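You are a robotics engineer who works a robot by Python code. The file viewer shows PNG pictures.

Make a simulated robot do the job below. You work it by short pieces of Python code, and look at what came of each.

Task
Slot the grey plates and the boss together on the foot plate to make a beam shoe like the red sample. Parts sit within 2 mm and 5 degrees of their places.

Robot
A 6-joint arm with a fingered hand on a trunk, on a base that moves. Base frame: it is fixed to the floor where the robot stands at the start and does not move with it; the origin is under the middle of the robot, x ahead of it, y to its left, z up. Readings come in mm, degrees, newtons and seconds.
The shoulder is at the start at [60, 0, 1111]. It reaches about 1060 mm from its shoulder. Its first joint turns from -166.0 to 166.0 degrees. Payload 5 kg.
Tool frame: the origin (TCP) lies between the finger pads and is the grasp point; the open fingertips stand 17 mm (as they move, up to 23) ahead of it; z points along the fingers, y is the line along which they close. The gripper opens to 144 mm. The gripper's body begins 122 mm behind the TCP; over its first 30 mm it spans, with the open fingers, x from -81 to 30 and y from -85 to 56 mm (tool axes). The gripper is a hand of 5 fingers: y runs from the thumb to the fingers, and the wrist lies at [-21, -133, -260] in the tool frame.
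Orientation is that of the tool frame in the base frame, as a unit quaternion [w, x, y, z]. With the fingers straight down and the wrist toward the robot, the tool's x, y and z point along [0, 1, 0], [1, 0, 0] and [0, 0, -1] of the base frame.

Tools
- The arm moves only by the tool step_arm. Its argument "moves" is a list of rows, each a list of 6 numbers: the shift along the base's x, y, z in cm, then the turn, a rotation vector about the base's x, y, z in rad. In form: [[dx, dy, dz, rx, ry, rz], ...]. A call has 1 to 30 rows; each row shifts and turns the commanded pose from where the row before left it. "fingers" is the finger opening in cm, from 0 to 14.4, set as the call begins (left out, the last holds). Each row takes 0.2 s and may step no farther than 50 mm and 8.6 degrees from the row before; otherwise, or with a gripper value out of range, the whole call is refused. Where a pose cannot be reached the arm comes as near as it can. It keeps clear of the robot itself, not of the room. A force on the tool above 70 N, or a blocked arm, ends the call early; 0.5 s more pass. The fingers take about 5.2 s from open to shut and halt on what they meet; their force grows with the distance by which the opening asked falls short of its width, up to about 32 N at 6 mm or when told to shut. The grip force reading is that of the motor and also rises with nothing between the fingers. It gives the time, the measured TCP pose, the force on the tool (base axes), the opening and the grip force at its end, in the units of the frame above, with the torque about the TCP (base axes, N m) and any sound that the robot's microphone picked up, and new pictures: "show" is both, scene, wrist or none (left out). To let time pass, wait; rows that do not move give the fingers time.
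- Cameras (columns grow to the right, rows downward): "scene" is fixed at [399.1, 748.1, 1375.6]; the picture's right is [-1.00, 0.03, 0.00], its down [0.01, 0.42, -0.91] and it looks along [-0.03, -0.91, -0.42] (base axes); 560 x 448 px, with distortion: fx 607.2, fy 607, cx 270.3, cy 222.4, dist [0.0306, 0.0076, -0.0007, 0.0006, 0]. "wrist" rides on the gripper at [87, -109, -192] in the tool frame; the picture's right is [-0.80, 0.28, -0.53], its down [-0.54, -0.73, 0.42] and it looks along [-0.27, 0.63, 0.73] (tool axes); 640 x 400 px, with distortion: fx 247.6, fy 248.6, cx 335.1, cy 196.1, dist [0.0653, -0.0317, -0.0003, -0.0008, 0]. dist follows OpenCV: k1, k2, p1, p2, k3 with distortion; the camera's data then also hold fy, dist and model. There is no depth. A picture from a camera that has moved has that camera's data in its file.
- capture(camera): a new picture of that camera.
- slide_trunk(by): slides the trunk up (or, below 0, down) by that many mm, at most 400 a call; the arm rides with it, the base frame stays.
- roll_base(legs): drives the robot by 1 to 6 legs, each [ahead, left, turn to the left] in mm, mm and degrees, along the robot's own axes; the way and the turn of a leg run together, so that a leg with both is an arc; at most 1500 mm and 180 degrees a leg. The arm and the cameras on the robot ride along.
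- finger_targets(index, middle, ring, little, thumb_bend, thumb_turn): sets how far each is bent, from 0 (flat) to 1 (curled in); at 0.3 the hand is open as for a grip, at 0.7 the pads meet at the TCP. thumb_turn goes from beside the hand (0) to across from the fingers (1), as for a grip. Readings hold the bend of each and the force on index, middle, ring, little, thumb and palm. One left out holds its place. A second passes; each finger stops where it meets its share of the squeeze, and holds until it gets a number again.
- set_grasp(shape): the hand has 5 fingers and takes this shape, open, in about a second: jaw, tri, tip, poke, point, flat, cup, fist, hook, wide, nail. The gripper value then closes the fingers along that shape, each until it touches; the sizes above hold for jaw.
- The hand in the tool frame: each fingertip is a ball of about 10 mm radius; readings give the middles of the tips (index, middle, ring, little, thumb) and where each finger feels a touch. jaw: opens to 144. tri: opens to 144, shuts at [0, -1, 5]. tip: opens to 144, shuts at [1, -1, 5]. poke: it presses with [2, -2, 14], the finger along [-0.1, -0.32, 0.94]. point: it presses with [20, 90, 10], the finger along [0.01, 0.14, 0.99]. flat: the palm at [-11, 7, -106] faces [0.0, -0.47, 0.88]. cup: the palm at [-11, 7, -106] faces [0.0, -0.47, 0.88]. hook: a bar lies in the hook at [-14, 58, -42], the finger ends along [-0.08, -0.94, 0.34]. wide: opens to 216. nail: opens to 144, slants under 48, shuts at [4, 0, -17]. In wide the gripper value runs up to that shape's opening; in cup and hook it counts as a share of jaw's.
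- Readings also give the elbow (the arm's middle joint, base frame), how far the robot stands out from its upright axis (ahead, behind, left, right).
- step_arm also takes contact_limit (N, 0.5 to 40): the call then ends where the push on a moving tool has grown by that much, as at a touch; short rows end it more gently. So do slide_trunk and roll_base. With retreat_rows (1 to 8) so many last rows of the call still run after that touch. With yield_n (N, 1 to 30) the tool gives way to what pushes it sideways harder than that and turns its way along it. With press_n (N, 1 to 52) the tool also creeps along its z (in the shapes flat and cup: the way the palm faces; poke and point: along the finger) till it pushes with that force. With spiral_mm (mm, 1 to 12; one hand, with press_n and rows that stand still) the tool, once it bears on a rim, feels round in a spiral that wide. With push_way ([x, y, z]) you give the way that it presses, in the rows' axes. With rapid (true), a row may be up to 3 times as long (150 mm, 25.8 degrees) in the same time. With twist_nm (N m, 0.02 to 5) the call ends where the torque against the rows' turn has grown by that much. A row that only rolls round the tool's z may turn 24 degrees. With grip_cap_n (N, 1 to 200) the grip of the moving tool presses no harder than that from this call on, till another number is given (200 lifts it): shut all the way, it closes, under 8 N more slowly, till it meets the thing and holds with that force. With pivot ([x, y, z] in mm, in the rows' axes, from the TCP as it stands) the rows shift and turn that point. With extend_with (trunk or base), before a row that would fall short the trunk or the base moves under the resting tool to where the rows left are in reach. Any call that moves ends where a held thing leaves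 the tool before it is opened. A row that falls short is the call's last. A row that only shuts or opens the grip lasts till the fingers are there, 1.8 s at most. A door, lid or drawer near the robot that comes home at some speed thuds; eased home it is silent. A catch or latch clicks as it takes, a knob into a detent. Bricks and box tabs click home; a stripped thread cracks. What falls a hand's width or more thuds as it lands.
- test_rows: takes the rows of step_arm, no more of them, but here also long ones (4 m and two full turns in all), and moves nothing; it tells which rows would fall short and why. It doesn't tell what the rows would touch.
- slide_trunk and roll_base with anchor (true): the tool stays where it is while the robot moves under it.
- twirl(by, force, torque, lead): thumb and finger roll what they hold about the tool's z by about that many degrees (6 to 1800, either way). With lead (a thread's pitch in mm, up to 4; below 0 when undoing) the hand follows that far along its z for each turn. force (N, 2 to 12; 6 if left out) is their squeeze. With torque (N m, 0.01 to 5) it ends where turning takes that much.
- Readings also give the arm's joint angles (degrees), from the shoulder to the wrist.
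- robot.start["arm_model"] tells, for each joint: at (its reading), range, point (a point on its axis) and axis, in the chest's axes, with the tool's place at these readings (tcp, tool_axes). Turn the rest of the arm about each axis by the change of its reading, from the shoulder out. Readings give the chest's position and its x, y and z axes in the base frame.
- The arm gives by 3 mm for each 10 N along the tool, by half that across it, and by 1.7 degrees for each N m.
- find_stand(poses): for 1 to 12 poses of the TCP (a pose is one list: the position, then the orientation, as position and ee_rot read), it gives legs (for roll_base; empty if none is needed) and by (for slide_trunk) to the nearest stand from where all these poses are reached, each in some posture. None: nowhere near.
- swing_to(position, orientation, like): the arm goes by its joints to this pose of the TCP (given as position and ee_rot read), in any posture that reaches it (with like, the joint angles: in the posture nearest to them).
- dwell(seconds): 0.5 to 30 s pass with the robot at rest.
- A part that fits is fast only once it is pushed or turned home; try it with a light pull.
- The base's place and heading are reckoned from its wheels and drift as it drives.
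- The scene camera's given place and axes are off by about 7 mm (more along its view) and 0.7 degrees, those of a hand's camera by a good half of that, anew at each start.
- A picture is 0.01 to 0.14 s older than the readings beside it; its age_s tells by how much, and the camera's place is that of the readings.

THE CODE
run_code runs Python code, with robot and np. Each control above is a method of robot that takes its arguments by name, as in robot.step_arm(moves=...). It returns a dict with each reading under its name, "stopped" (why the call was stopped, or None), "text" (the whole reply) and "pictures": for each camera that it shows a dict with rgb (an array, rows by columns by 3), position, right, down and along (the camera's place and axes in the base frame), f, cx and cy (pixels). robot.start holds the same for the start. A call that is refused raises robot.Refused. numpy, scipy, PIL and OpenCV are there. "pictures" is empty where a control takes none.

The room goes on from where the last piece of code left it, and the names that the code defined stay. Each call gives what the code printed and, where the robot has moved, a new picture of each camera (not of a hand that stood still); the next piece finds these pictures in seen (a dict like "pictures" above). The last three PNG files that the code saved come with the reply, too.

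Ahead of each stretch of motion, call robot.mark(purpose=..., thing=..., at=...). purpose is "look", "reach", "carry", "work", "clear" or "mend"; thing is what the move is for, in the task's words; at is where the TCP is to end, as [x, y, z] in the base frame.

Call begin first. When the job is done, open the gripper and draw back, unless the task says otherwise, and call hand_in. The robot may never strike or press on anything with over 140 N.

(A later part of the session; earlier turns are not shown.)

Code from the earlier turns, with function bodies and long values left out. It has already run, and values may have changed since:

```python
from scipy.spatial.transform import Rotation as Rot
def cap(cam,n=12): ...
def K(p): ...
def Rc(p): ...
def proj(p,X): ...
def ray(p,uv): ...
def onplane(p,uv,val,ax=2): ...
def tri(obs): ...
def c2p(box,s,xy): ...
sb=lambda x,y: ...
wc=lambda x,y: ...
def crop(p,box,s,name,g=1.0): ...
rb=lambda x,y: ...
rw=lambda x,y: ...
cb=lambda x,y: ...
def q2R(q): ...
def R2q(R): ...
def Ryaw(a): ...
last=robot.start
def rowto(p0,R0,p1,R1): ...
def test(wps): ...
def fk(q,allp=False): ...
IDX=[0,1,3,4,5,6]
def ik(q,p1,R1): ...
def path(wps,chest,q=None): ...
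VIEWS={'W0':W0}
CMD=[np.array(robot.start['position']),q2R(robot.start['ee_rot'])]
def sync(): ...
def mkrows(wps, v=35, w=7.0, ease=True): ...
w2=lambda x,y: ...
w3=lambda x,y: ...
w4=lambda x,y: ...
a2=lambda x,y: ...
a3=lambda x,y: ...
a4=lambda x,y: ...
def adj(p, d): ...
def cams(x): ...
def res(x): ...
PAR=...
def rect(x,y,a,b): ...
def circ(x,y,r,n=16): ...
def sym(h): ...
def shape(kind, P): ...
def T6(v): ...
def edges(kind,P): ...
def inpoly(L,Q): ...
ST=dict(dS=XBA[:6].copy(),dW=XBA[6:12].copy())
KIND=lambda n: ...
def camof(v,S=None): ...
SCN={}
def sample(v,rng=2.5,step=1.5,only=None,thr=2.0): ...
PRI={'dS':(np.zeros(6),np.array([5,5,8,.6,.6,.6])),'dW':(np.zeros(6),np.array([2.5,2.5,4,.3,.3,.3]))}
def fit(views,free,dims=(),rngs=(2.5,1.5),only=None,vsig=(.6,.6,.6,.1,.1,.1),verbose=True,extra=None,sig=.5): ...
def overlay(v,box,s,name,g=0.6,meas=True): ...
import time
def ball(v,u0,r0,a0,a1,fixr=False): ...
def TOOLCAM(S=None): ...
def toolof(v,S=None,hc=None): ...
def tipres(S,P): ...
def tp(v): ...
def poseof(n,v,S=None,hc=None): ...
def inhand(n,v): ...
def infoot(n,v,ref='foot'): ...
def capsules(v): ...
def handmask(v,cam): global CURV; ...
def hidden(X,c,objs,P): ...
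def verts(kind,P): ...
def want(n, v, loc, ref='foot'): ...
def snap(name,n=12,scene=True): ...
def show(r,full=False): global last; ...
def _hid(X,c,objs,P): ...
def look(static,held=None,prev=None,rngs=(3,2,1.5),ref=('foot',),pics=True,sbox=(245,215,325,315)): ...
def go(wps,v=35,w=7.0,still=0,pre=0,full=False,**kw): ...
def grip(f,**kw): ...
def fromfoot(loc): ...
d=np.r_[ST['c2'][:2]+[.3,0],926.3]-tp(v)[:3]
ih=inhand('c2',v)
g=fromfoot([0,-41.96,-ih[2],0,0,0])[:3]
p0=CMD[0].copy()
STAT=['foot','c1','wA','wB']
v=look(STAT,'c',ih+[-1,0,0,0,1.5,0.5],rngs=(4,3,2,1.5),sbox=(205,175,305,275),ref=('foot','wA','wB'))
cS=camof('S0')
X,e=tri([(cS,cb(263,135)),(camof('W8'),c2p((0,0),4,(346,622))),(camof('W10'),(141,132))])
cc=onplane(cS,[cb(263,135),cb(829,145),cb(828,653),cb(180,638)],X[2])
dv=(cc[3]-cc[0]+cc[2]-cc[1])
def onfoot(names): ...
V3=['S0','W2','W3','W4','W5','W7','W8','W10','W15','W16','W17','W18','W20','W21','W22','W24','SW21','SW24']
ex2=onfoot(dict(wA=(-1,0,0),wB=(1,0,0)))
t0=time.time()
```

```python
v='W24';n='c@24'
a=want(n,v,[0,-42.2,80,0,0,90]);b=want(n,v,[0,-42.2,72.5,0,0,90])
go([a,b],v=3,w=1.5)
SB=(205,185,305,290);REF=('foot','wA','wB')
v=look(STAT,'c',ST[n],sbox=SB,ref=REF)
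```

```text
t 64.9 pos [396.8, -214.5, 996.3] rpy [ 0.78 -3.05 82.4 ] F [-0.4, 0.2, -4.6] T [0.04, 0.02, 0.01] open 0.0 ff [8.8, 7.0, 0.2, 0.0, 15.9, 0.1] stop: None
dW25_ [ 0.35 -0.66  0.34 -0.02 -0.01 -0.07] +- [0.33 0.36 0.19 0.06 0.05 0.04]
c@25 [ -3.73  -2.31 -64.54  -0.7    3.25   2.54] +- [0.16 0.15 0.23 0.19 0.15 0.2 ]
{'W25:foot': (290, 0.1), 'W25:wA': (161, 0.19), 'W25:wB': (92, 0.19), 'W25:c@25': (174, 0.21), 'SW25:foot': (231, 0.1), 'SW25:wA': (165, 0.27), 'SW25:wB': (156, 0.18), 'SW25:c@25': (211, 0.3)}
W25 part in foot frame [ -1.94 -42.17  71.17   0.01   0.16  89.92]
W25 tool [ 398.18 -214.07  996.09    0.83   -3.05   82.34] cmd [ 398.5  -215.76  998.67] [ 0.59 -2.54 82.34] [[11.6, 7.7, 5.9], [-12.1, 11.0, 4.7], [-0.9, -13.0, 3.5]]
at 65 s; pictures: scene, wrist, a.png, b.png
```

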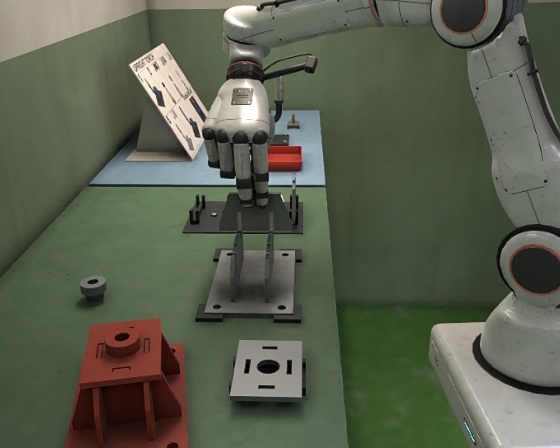

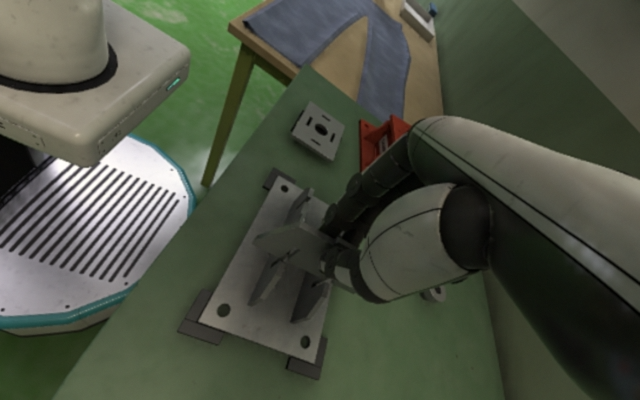

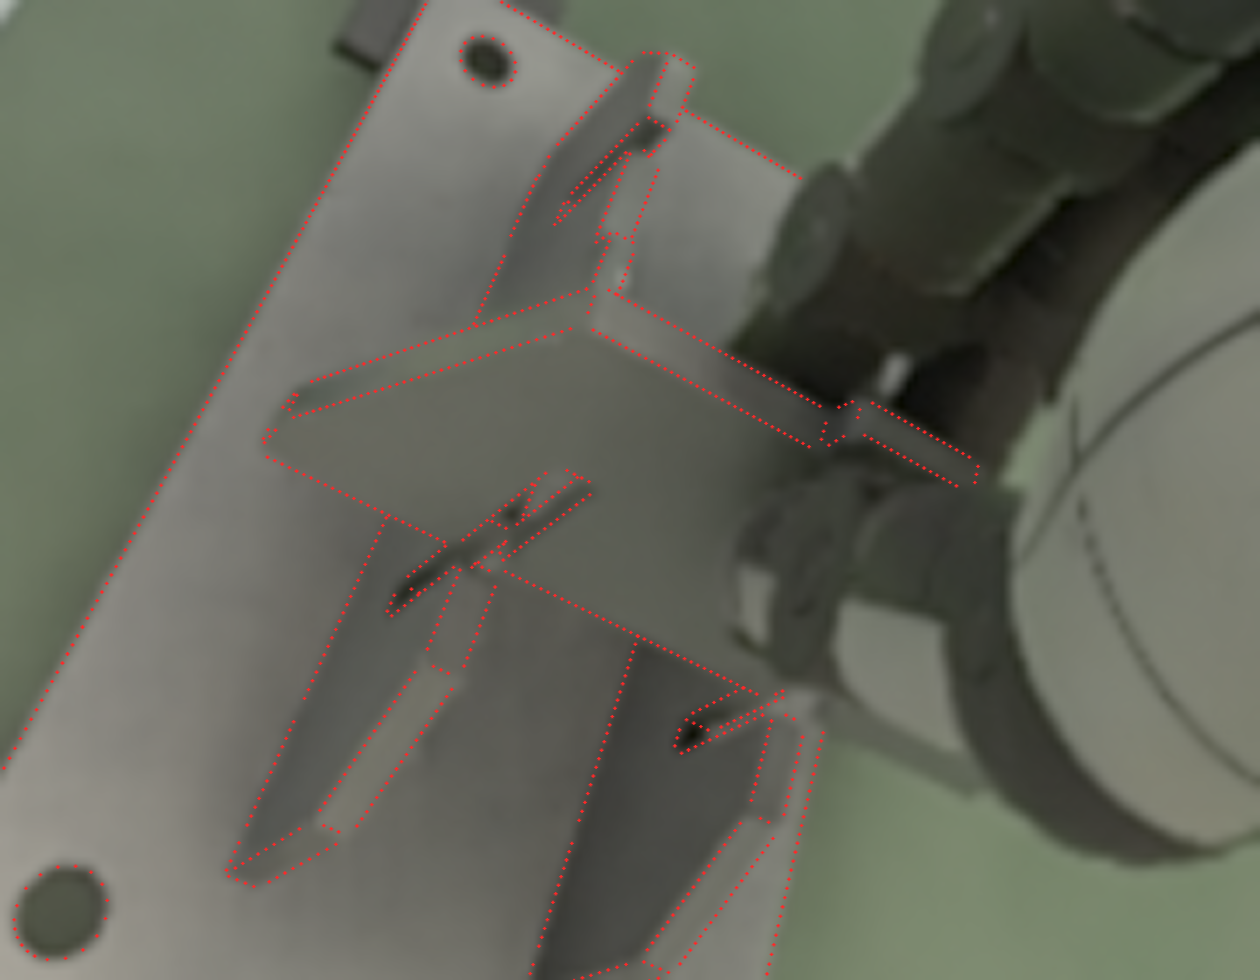

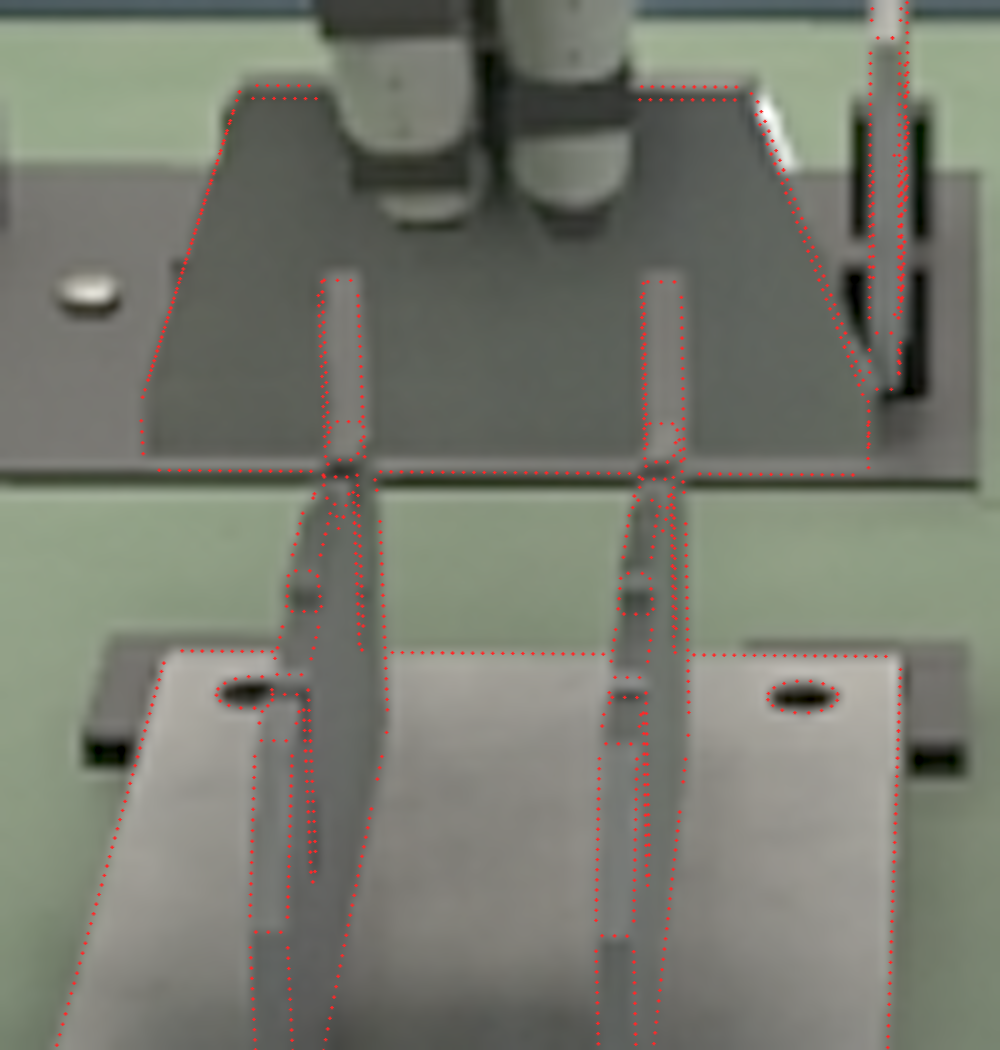

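```python
ST['c@25']=ST['c@24'].copy()
fit(['W25','SW25'],['dW25_','c@25'],only=list(REF)+['c@25'],rngs=(1.0,1.0),vsig=(.8,.8,.8,.1,.1,.1));print(infoot('c@25','W25'),tp('W25'))
overlay('SW25',SB,10,'b.png',meas=False)
# joint-space lag: commanded against seen pose
CH=np.array([-75.,0.,981.5])
def qof(p,R,q): return ik(np.array(q,float),np.array(p)-CH,R)[0]
prev=None
for k in range(12,26):
    u='W%d'%k;q=VIEWS[u]['st']['joint angles'];c=VIEWS[u]['cmd']
    if k in(12,13,14,19,23): fit([u],['d'+u+'_'],only=['foot','c1','c2','wA'],rngs=(1.5,),vsig=(.8,.8,.8,.1,.1,.1),verbose=False)
    R,t=toolof(u);qc=qof(c[0],c[1],q);qa=qof(t,Rot.from_matrix(R),q)
    print(u,'err',(qa-qc)[IDX].round(2),'dq',None if prev is None else (qc-prev)[IDX].round(2),'dp',(t-c[0]).round(1));prev=qc
```

```text
dW25_ [ 0.46 -0.63  0.34 -0.01 -0.03 -0.06] +- [0.33 0.36 0.19 0.06 0.05 0.04]
c@25 [ -4.71  -1.76 -62.18  -0.44   2.94   2.72] +- [0.16 0.13 0.22 0.18 0.15 0.19]
{'W25:foot': (290, 0.1), 'W25:wA': (159, 0.17), 'W25:wB': (91, 0.19), 'W25:c@25': (171, 0.16), 'SW25:foot': (231, 0.1), 'SW25:wA': (162, 0.25), 'SW25:wB': (153, 0.18), 'SW25:c@25': (191, 0.16)}
[ -2.49 -43.26  73.5    0.28  -0.16  90.09] [ 398.22 -214.08  996.11    0.85   -3.04   82.34]
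W12 err [ 0.01  0.3  -0.03  0.59  0.14 -1.01] dq None dp [ 1.2  0.  -1.2]
W13 err [ 0.26  0.3   0.03  1.3  -0.07 -1.4 ] dq [-0.48  0.01  0.44 -1.4   1.35  1.25] dp [ 1.   0.3 -1.2]
W14 err [ 0.26 -0.04 -0.02  1.14 -0.18 -1.2 ] dq [-0.6   0.75  0.15 -1.25  0.97  0.51] dp [0.9 0.1 1.3]
W15 err [-0.14  0.2   0.27  0.03  0.69 -0.66] dq [  1.15  -1.26  -7.66  -0.56 -13.07   7.06] dp [ 1.2 -0.1 -2.8]
W16 err [-0.24 -0.07  0.15  0.06  0.32 -0.23] dq [ 25.93  37.24 -38.14  15.27 -16.95 -22.14] dp [ 2.4  1.2 -0. ]
W17 err [-0.03  0.05  0.14  0.28  0.19 -0.5 ] dq [ 0.17  1.73  3.63  0.94  4.94 -5.85] dp [ 1.   0.3 -1. ]
W18 err [ 0.04  0.15  0.02  0.43  0.18 -0.62] dq [-30.45 -28.62  30.67 -17.86  20.99  26.44] dp [ 1.  -0.  -0.7]
W19 err [ 0.13  0.45 -0.16  0.87 -0.2  -0.77] dq [ 0.29 -0.68  3.04  3.01  4.44 -5.55] dp [ 1.1  0.4 -1.8]
W20 err [ 0.14  0.28 -0.27  0.83 -0.41 -0.62] dq [ 0.08  0.88  0.85  1.25  1.68 -2.41] dp [1.3 0.4 0.3]
W21 err [-0.16  0.08  0.39  0.36  0.75 -0.91] dq [ -0.2   -1.88  -7.23  -5.71 -11.5   13.  ] dp [ 1.4  1.2 -2.6]
W22 err [ 0.15  0.03  0.23  0.64 -0.02 -0.79] dq [ 24.4   35.52 -40.32  15.41 -19.04 -18.97] dp [-0.   0.4 -1.2]
W23 err [ 0.01  0.11  0.08  0.5   0.06 -0.38] dq [-0.13  1.22  2.89  0.43  4.21 -4.04] dp [ 1.3  0.7 -1. ]
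W24 err [-0.27  0.26  0.17 -0.02  0.31 -0.31] dq [-15.6   -7.89  -0.88  22.28 -66.23 -27.75] dp [ 1.8  2.5 -3.1]
W25 err [ 0.01  0.25  0.22  0.33 -0.12  0.01] dq [ 1.66  0.87  1.51  1.29  1.15 -0.43] dp [-0.3  1.7 -2.6]
at 65 s; pictures: b.png
```

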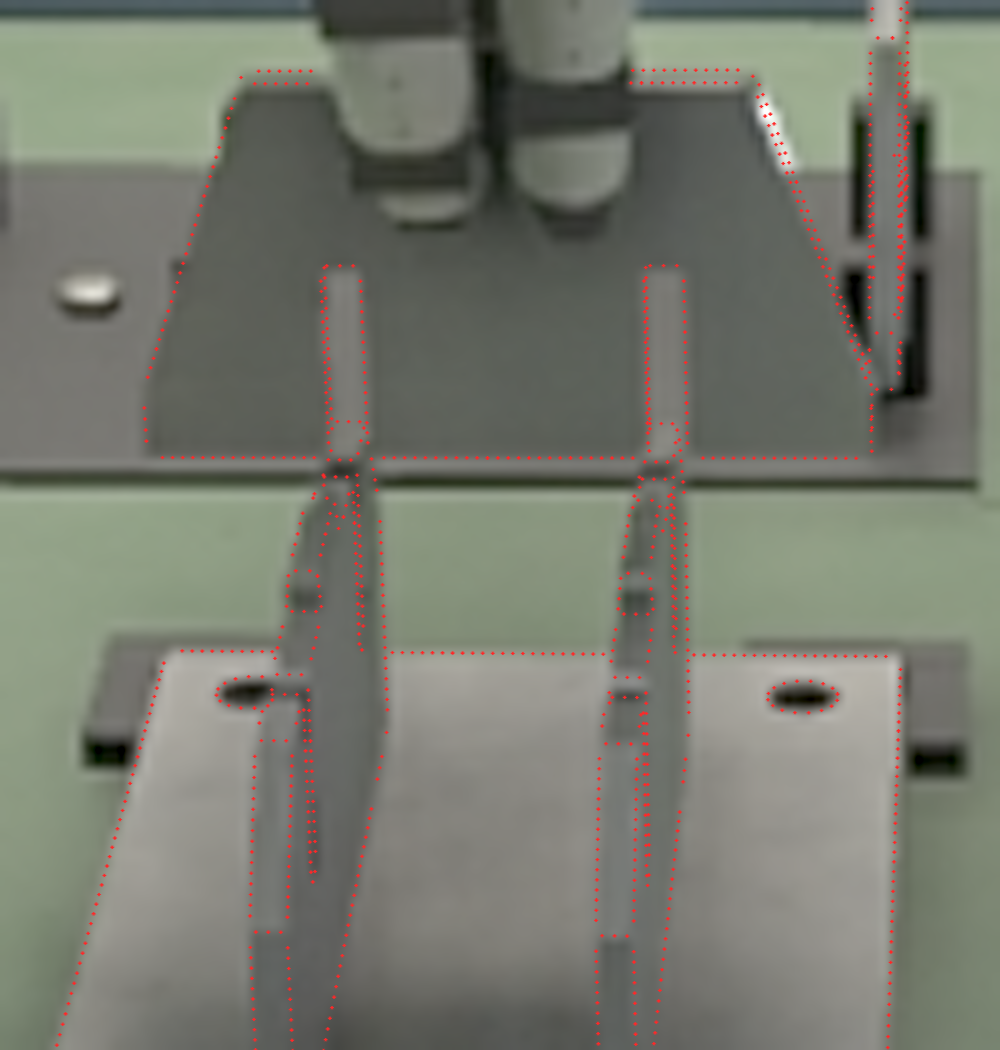

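```python
v='W25';n='c@25';cur=infoot(n,v)
a=want(n,v,[cur[0]+1.45,cur[1]+.6,71.6,cur[3],cur[4],cur[5]])
go([a],v=1.5,w=1.5)
v=look(STAT,'c',ST[n],sbox=SB,ref=REF,rngs=(1.2,1.0))
```

```text
t 65.7 pos [399.9, -215.2, 993.7] rpy [ 0.78 -3.05 82.4 ] F [0.3, 0.1, -3.7] T [0.0, 0.04, -0.04] open 0.0 ff [8.9, 7.1, 0.0, 0.0, 15.9, 0.0] stop: None
dW26_ [ 0.04 -1.62 -0.28  0.06  0.02  0.02] +- [0.32 0.35 0.18 0.05 0.05 0.04]
c@26 [ -4.39  -2.09 -62.95  -0.86   2.99   2.5 ] +- [0.15 0.14 0.22 0.18 0.13 0.19]
{'W26:foot': (293, 0.1), 'W26:wA': (163, 0.16), 'W26:wB': (92, 0.19), 'W26:c@26': (173, 0.18), 'SW26:foot': (231, 0.1), 'SW26:wA': (153, 0.28), 'SW26:wB': (150, 0.18), 'SW26:c@26': (190, 0.23)}
W26 part in foot frame [ -0.03 -42.38  70.8   -0.17  -0.07  89.87]
W26 tool [ 400.35 -213.69  994.17    0.81   -3.01   82.34] cmd [ 400.   -215.29  996.77] [ 0.59 -2.54 82.34] [[11.6, 7.7, 5.9], [-12.1, 11.0, 4.7], [-0.9, -13.0, 3.5]]
at 66 s; pictures: scene, wrist, a.png, b.png
```

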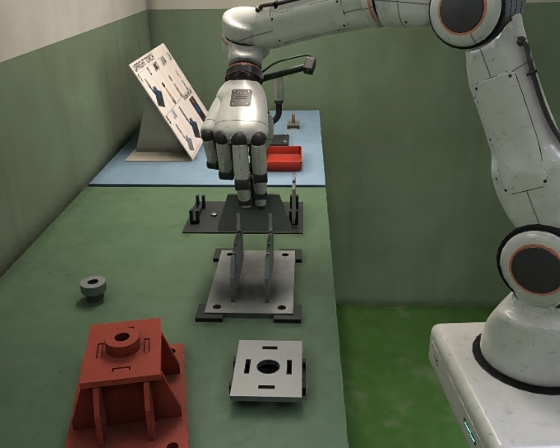

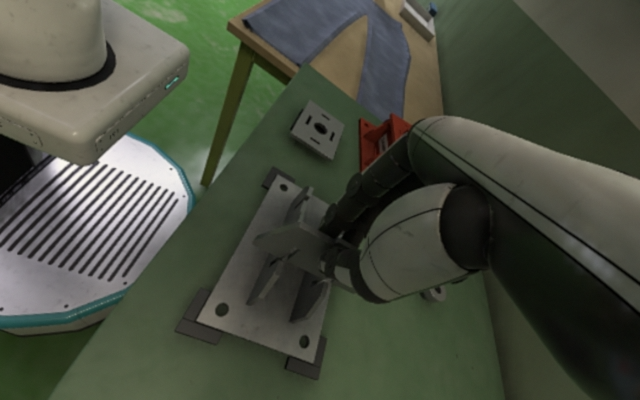

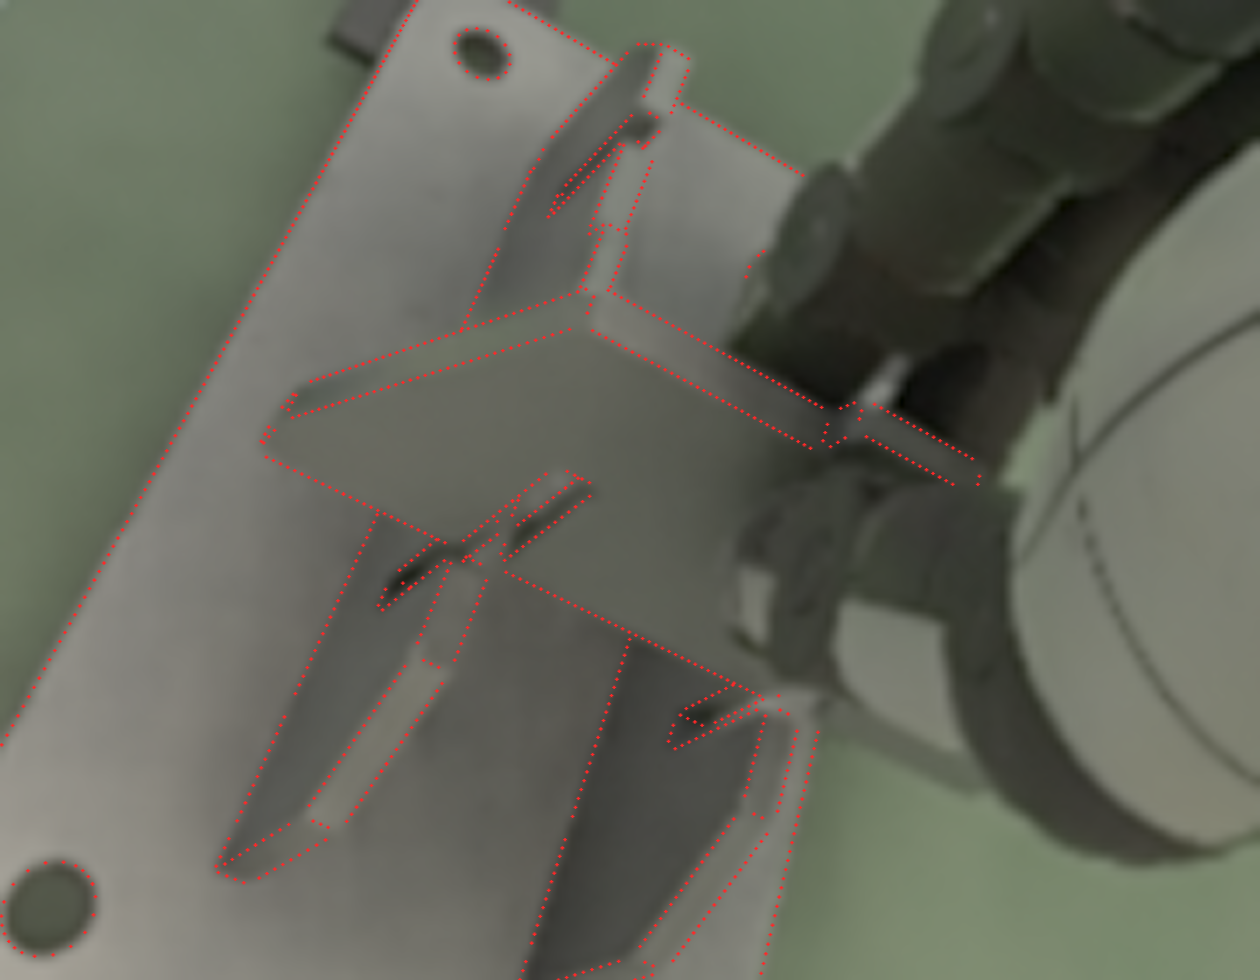

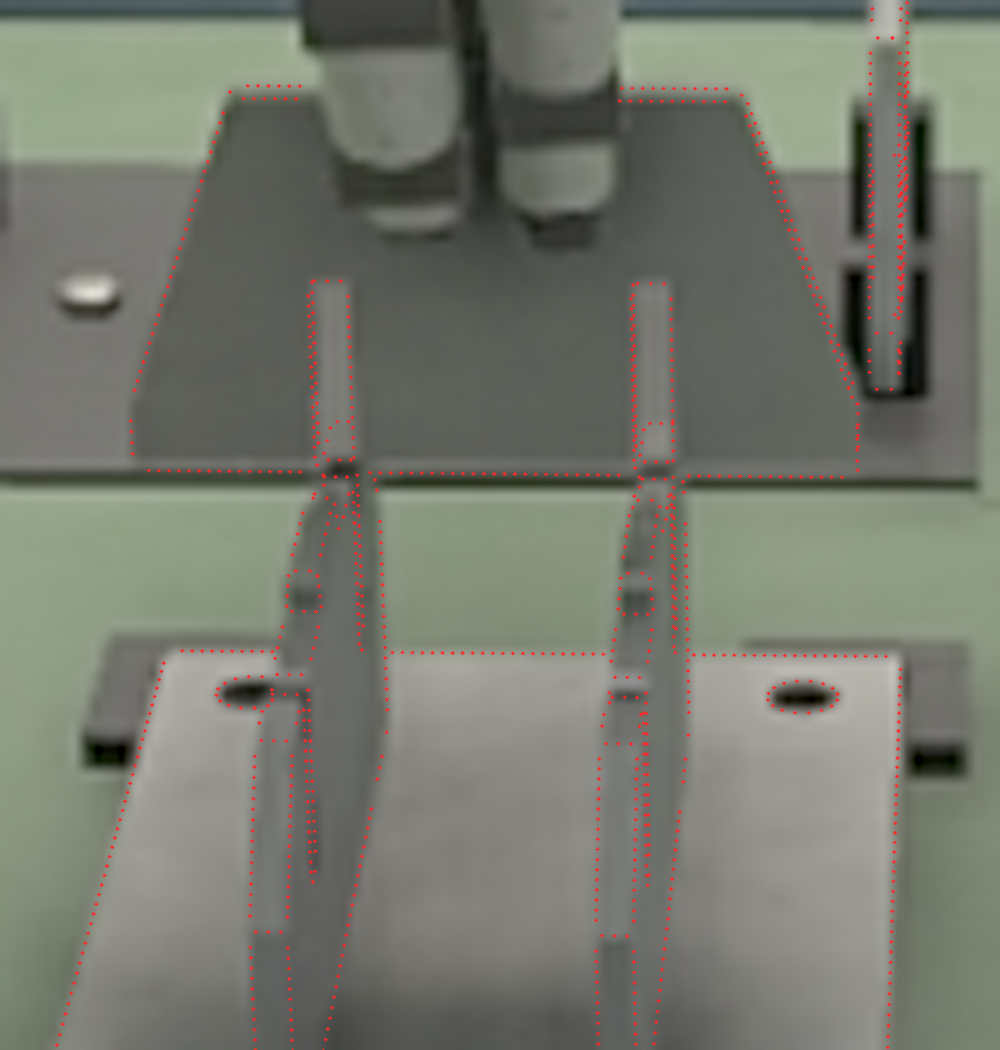

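```python
def rel(steps,**kw):
    Rf,_=T6(ST['foot']);rows=[]
    for s in steps:
        s=np.r_[s,np.zeros(6-len(s))];rows.append([float(a) for a in np.r_[Rf@s[:3]/10,Rf@np.radians(s[3:])]])
    r=robot.step_arm(moves=rows,**kw);show(r)
    if r['stopped'] or 'out of reach' in r['text']: sync()
    else:
        for w in rows: CMD[0]=CMD[0]+np.array(w[:3])*10;CMD[1]=Rot.from_rotvec(w[3:])*CMD[1]
    return r
rel([[.15,.35,-.4]]+[[0,0,-1.2]]*3+[[0,0,-2.2]]*5,contact_limit=5)
v=look(STAT,'c',ST['c@25'],sbox=SB,ref=REF,rngs=(1.5,1.0))
```

```text
t 67.9 pos [399.0, -213.9, 979.9] rpy [ 0.78 -3.05 82.4 ] F [0.6, 0.9, -2.5] T [-0.05, 0.02, 0.0] open 0.0 ff [8.9, 7.1, 0.0, 0.0, 16.0, 0.0] stop: None
dW27_ [ 0.02 -0.95 -0.25 -0.01 -0.03  0.06] +- [0.3  0.34 0.17 0.05 0.05 0.04]
c@27 [ -4.73  -1.83 -61.97  -0.41   2.81   2.59] +- [0.19 0.15 0.23 0.18 0.16 0.2 ]
{'W27:foot': (297, 0.1), 'W27:wA': (170, 0.17), 'W27:wB': (78, 0.18), 'W27:c@27': (164, 0.2), 'SW27:foot': (232, 0.11), 'SW27:wA': (158, 0.24), 'SW27:wB': (154, 0.16), 'SW27:c@27': (179, 0.24)}
W27 part in foot frame [ -0.54 -42.33  57.91   0.28  -0.2   89.94]
W27 tool [ 400.15 -213.19  980.32    0.81   -2.96   82.33] cmd [ 400.18 -214.95  981.77] [ 0.59 -2.54 82.34] [[11.6, 7.7, 5.9], [-12.1, 11.0, 4.7], [-0.9, -13.0, 3.5]]
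at 68 s; pictures: scene, wrist, a.png, b.png
```

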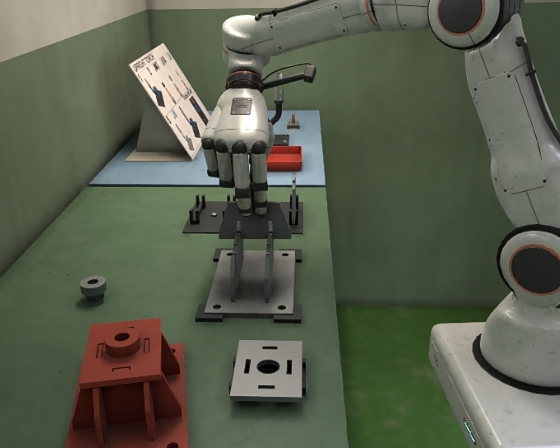

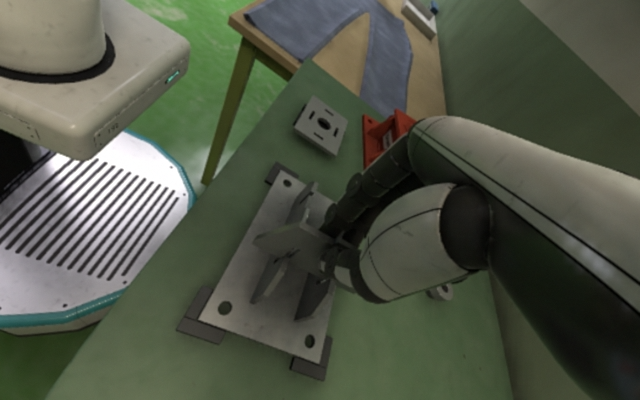

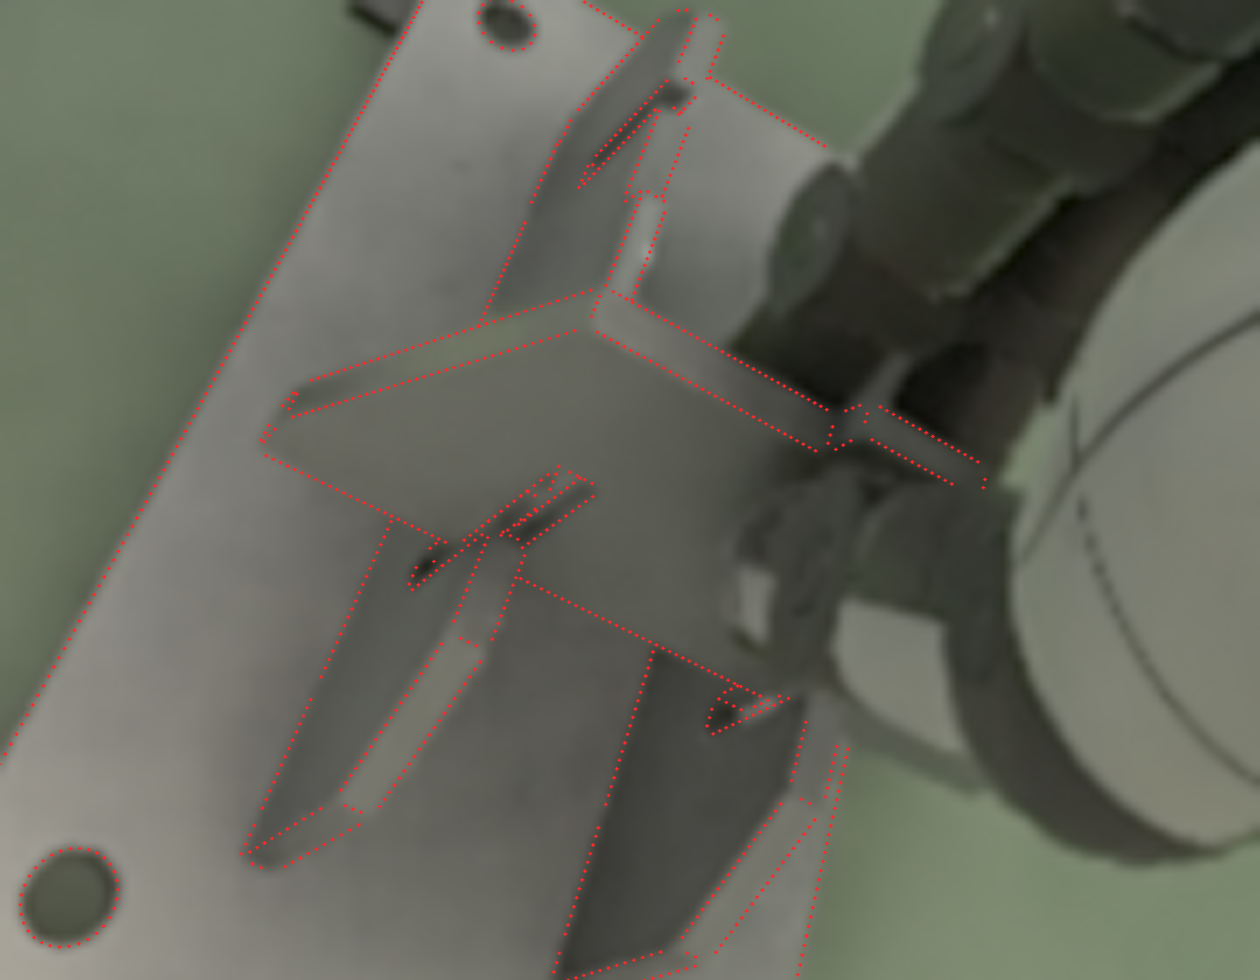

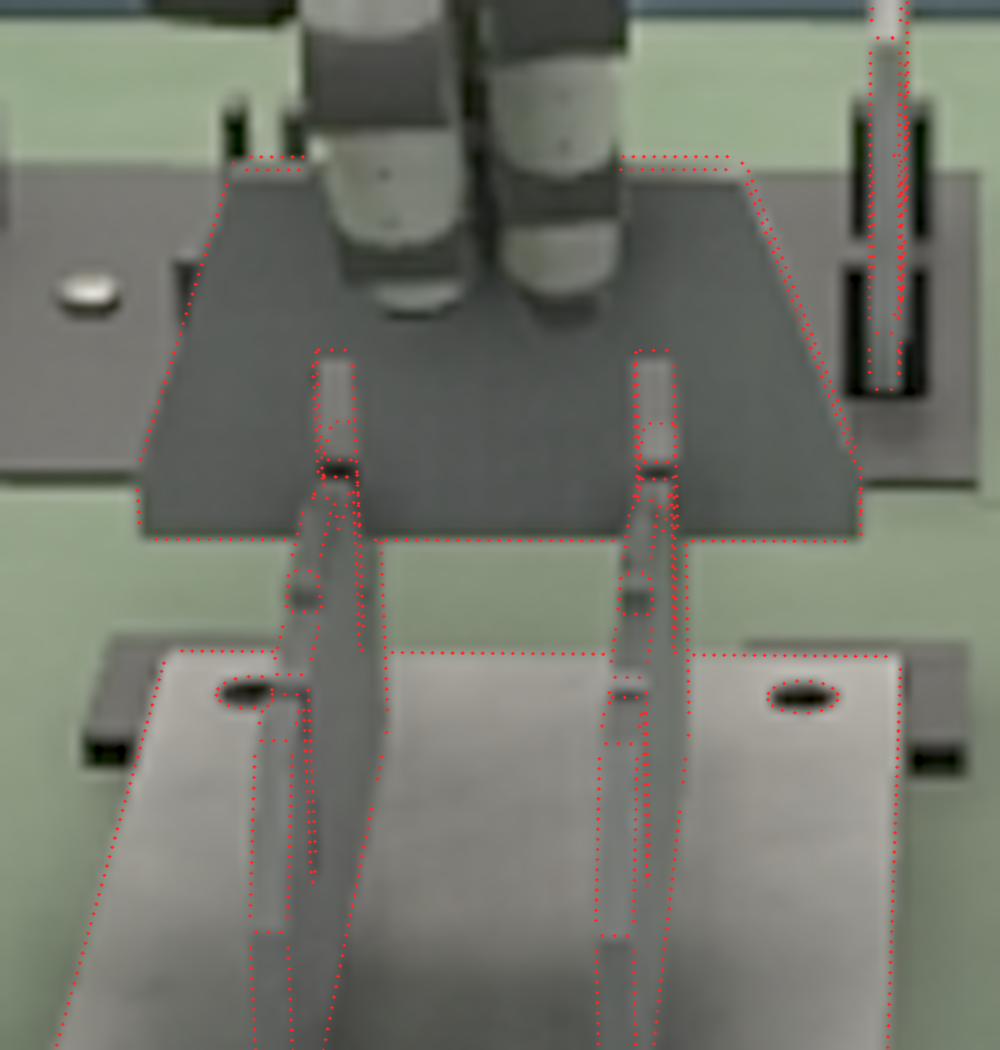

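```python
robot.mark(purpose='work',thing='first grey cross plate',at=[400,-213,922])
rel([[.06,.02,-4]]*5+[[0,0,-3]]*2+[[0,0,-4]]*6+[[0,0,-2]]*5,contact_limit=7)
v=look(STAT,'c',ST['c@25'],sbox=(205,205,305,310),ref=REF,rngs=(1.5,1.0))
```

```text
t 72.3 pos [400.0, -214.9, 922.1] rpy [ 0.78 -3.05 82.4 ] F [-1.4, 1.1, -2.4] T [0.01, 0.0, -0.01] open 0.0 ff [9.5, 7.8, 0.0, 0.1, 15.9, 0.0] stop: stopped in row 18: the force on the tool changed by as much as was asked; the commanded pose now lies on the row's line, as far along as the tool got
    stopped in row 18: the force on the tool changed by as much as was asked; the commanded pose now lies on the row's line, as far along as the tool got
dW28_ [-1.17 -2.09 -0.25 -0.05  0.11  0.01] +- [0.23 0.25 0.13 0.05 0.05 0.03]
c@28 [ -4.03  -1.9  -62.31  -0.46   2.64   2.68] +- [0.29 0.19 0.31 0.21 0.22 0.26]
{'W28:foot': (310, 0.11), 'W28:wA': (237, 0.17), 'W28:wB': (43, 0.13), 'W28:c@28': (130, 0.12), 'SW28:foot': (176, 0.1), 'SW28:wA': (135, 0.28), 'SW28:wB': (112, 0.19), 'SW28:c@28': (138, 0.2)}
W28 part in foot frame [  0.29 -42.09  -0.01   0.    -0.49  90.03]
W28 tool [ 400.6  -213.85  922.7     0.6    -3.09   82.34] cmd [ 400.  -214.9  922.1] [ 0.78 -3.05 82.4 ] [[11.6, 7.7, 5.9], [-12.1, 11.0, 4.7], [-0.1, -13.0, 3.6]]
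at 72 s; pictures: scene, wrist, a.png, b.png
```

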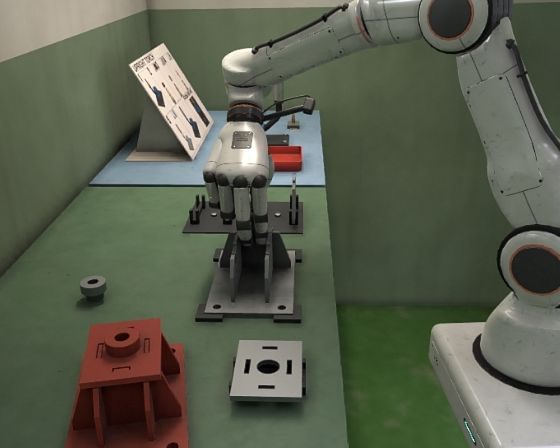

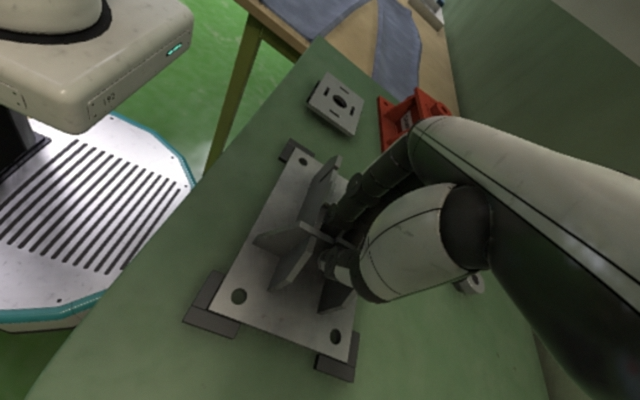

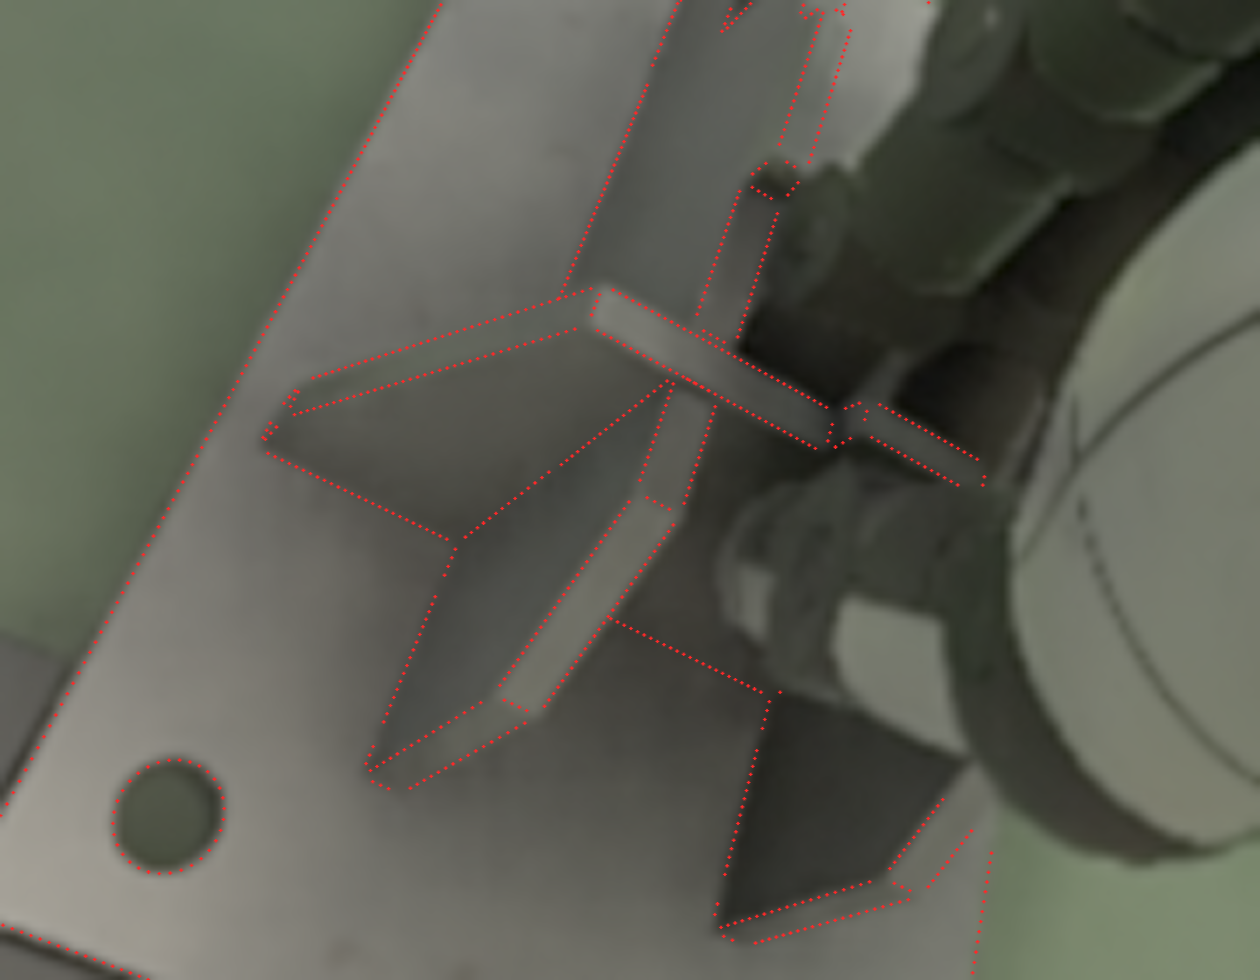

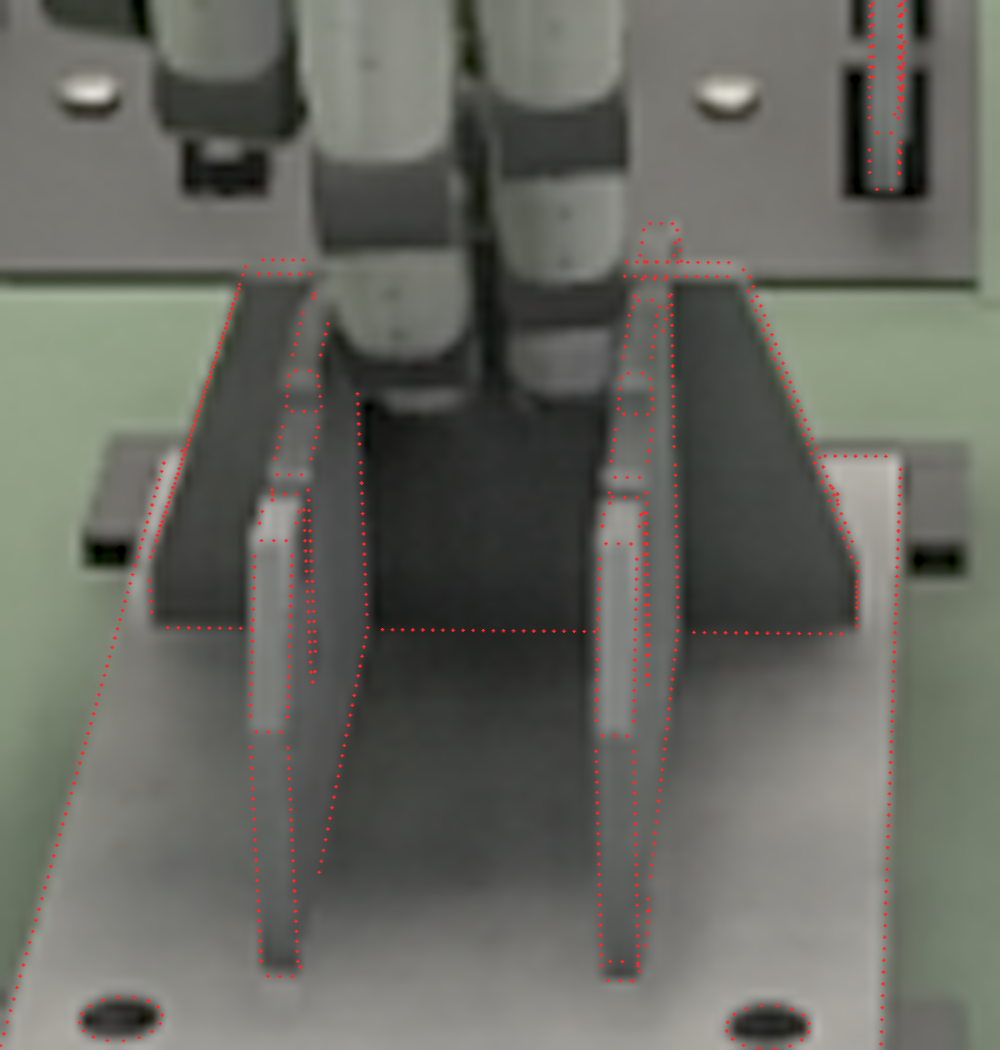

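```python
robot.mark(purpose='clear',thing='first grey cross plate',at=[400,-215,970])
grip(1.7)
assert last['opening']>12
go([(CMD[0]+[0,0,48],CMD[1])],v=11)
ST['cA']=fromfoot([0,-42.1,0,0,0,90]);STAT=['foot','c1','wA','wB','cA']
v=look(STAT,pics=False,ref=('foot',))
fit([v,'S'+v],['d'+v+'_','wA','wB','cA'],only=['foot','wA','wB','cA'],rngs=(1.5,1.2));print(infoot('wA',v),infoot('wB',v),infoot('cA',v))
overlay(v,(180,150,400,380),5,'a.png',meas=False);overlay('S'+v,(205,205,305,310),10,'b.png',meas=False)
assert abs(infoot('cA',v)[2])<1.5 and abs(infoot('wA',v)[2])<1.5 and abs(infoot('wB',v)[2])<1.5
robot.mark(purpose='reach',thing='second grey cross plate in the rack',at=[315.5,-456.2,926])
go([([385,-255,980],Ryaw(70)),([316.3,-450,977],Ryaw(-5.1)),([315.6,-456.8,968],Ryaw(-5.1)),([315.6,-456.8,960],Ryaw(-5.1))],v=36,w=7.5,fingers=2.0)
v=look(STAT,pics=False,ref=('foot','c1'))
```

```text
t 73.8 pos [402.4, -214.7, 922.4] rpy [ 0.78 -3.05 82.4 ] F [-0.9, 0.2, 0.5] T [0.03, -0.02, -0.02] open 15.9 ff [0.0, 0.2, 0.1, 0.0, 0.0, 0.0] stop: None
    mean force: [-1.02, 0.08, 0.18]
t 75.5 pos [400.4, -215.0, 970.5] rpy [ 0.78 -3.05 82.4 ] F [-0.2, 1.0, -0.1] T [0.01, -0.01, 0.05] open 15.9 ff [0.0, 0.0, 0.1, 0.1, 0.0, 0.1] stop: None
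W29 tool [ 401.14 -212.84  970.94    0.69   -2.98   82.36] cmd [ 400.  -214.9  970.1] [ 0.78 -3.05 82.4 ] [[12.4, 18.8, 6.3], [-12.0, 17.6, 5.1], [0.2, -20.3, 3.9]]
dW29_ [-0.81 -1.48  0.59  0.13 -0.04  0.15] +- [0.37 0.34 0.17 0.05 0.06 0.04]
wA [ 377.35 -170.67  860.47   -0.03    0.03   -5.09] +- [0.15 0.35 0.34 0.27 0.13 0.08]
wB [ 433.   -175.77  860.32   -0.11   -0.1    -4.99] +- [0.19 0.3  0.3  0.28 0.19 0.12]
cA [ 401.77 -215.13  860.04    0.15   -0.23   84.96] +- [0.18 0.22 0.34 0.28 0.2  0.22]
{'W29:foot': (297, 0.1), 'W29:wA': (202, 0.14), 'W29:wB': (57, 0.11), 'W29:cA': (115, 0.17), 'SW29:foot': (180, 0.11), 'SW29:wA': (135, 0.27), 'SW29:wB': (131, 0.17), 'SW29:cA': (168, 0.21)}
[-27.85  -0.38   0.23  -0.02   0.05  -0.1 ] [28.04 -0.62  0.07 -0.1  -0.08  0.  ] [  0.35 -42.55  -0.21   0.17  -0.25  89.94]
t 78.9 pos [315.5, -457.2, 960.3] rpy [ 0.07  0.25 -4.94] F [0.6, -0.4, 0.5] T [0.06, 0.02, 0.0] open 18.1 ff [0.0, 0.0, 0.1, 0.0, 0.1, 0.0] stop: None
W30 tool [ 316.18 -456.56  960.63    0.2     0.34   -5.05] cmd [ 315.6 -456.8  960. ] [ 0.   0.  -5.1] [[12.4, 18.8, 6.3], [-12.2, 20.0, 4.6], [-1.0, -20.7, 4.5]]
at 79 s; pictures: scene, wrist, a.png, b.png
```

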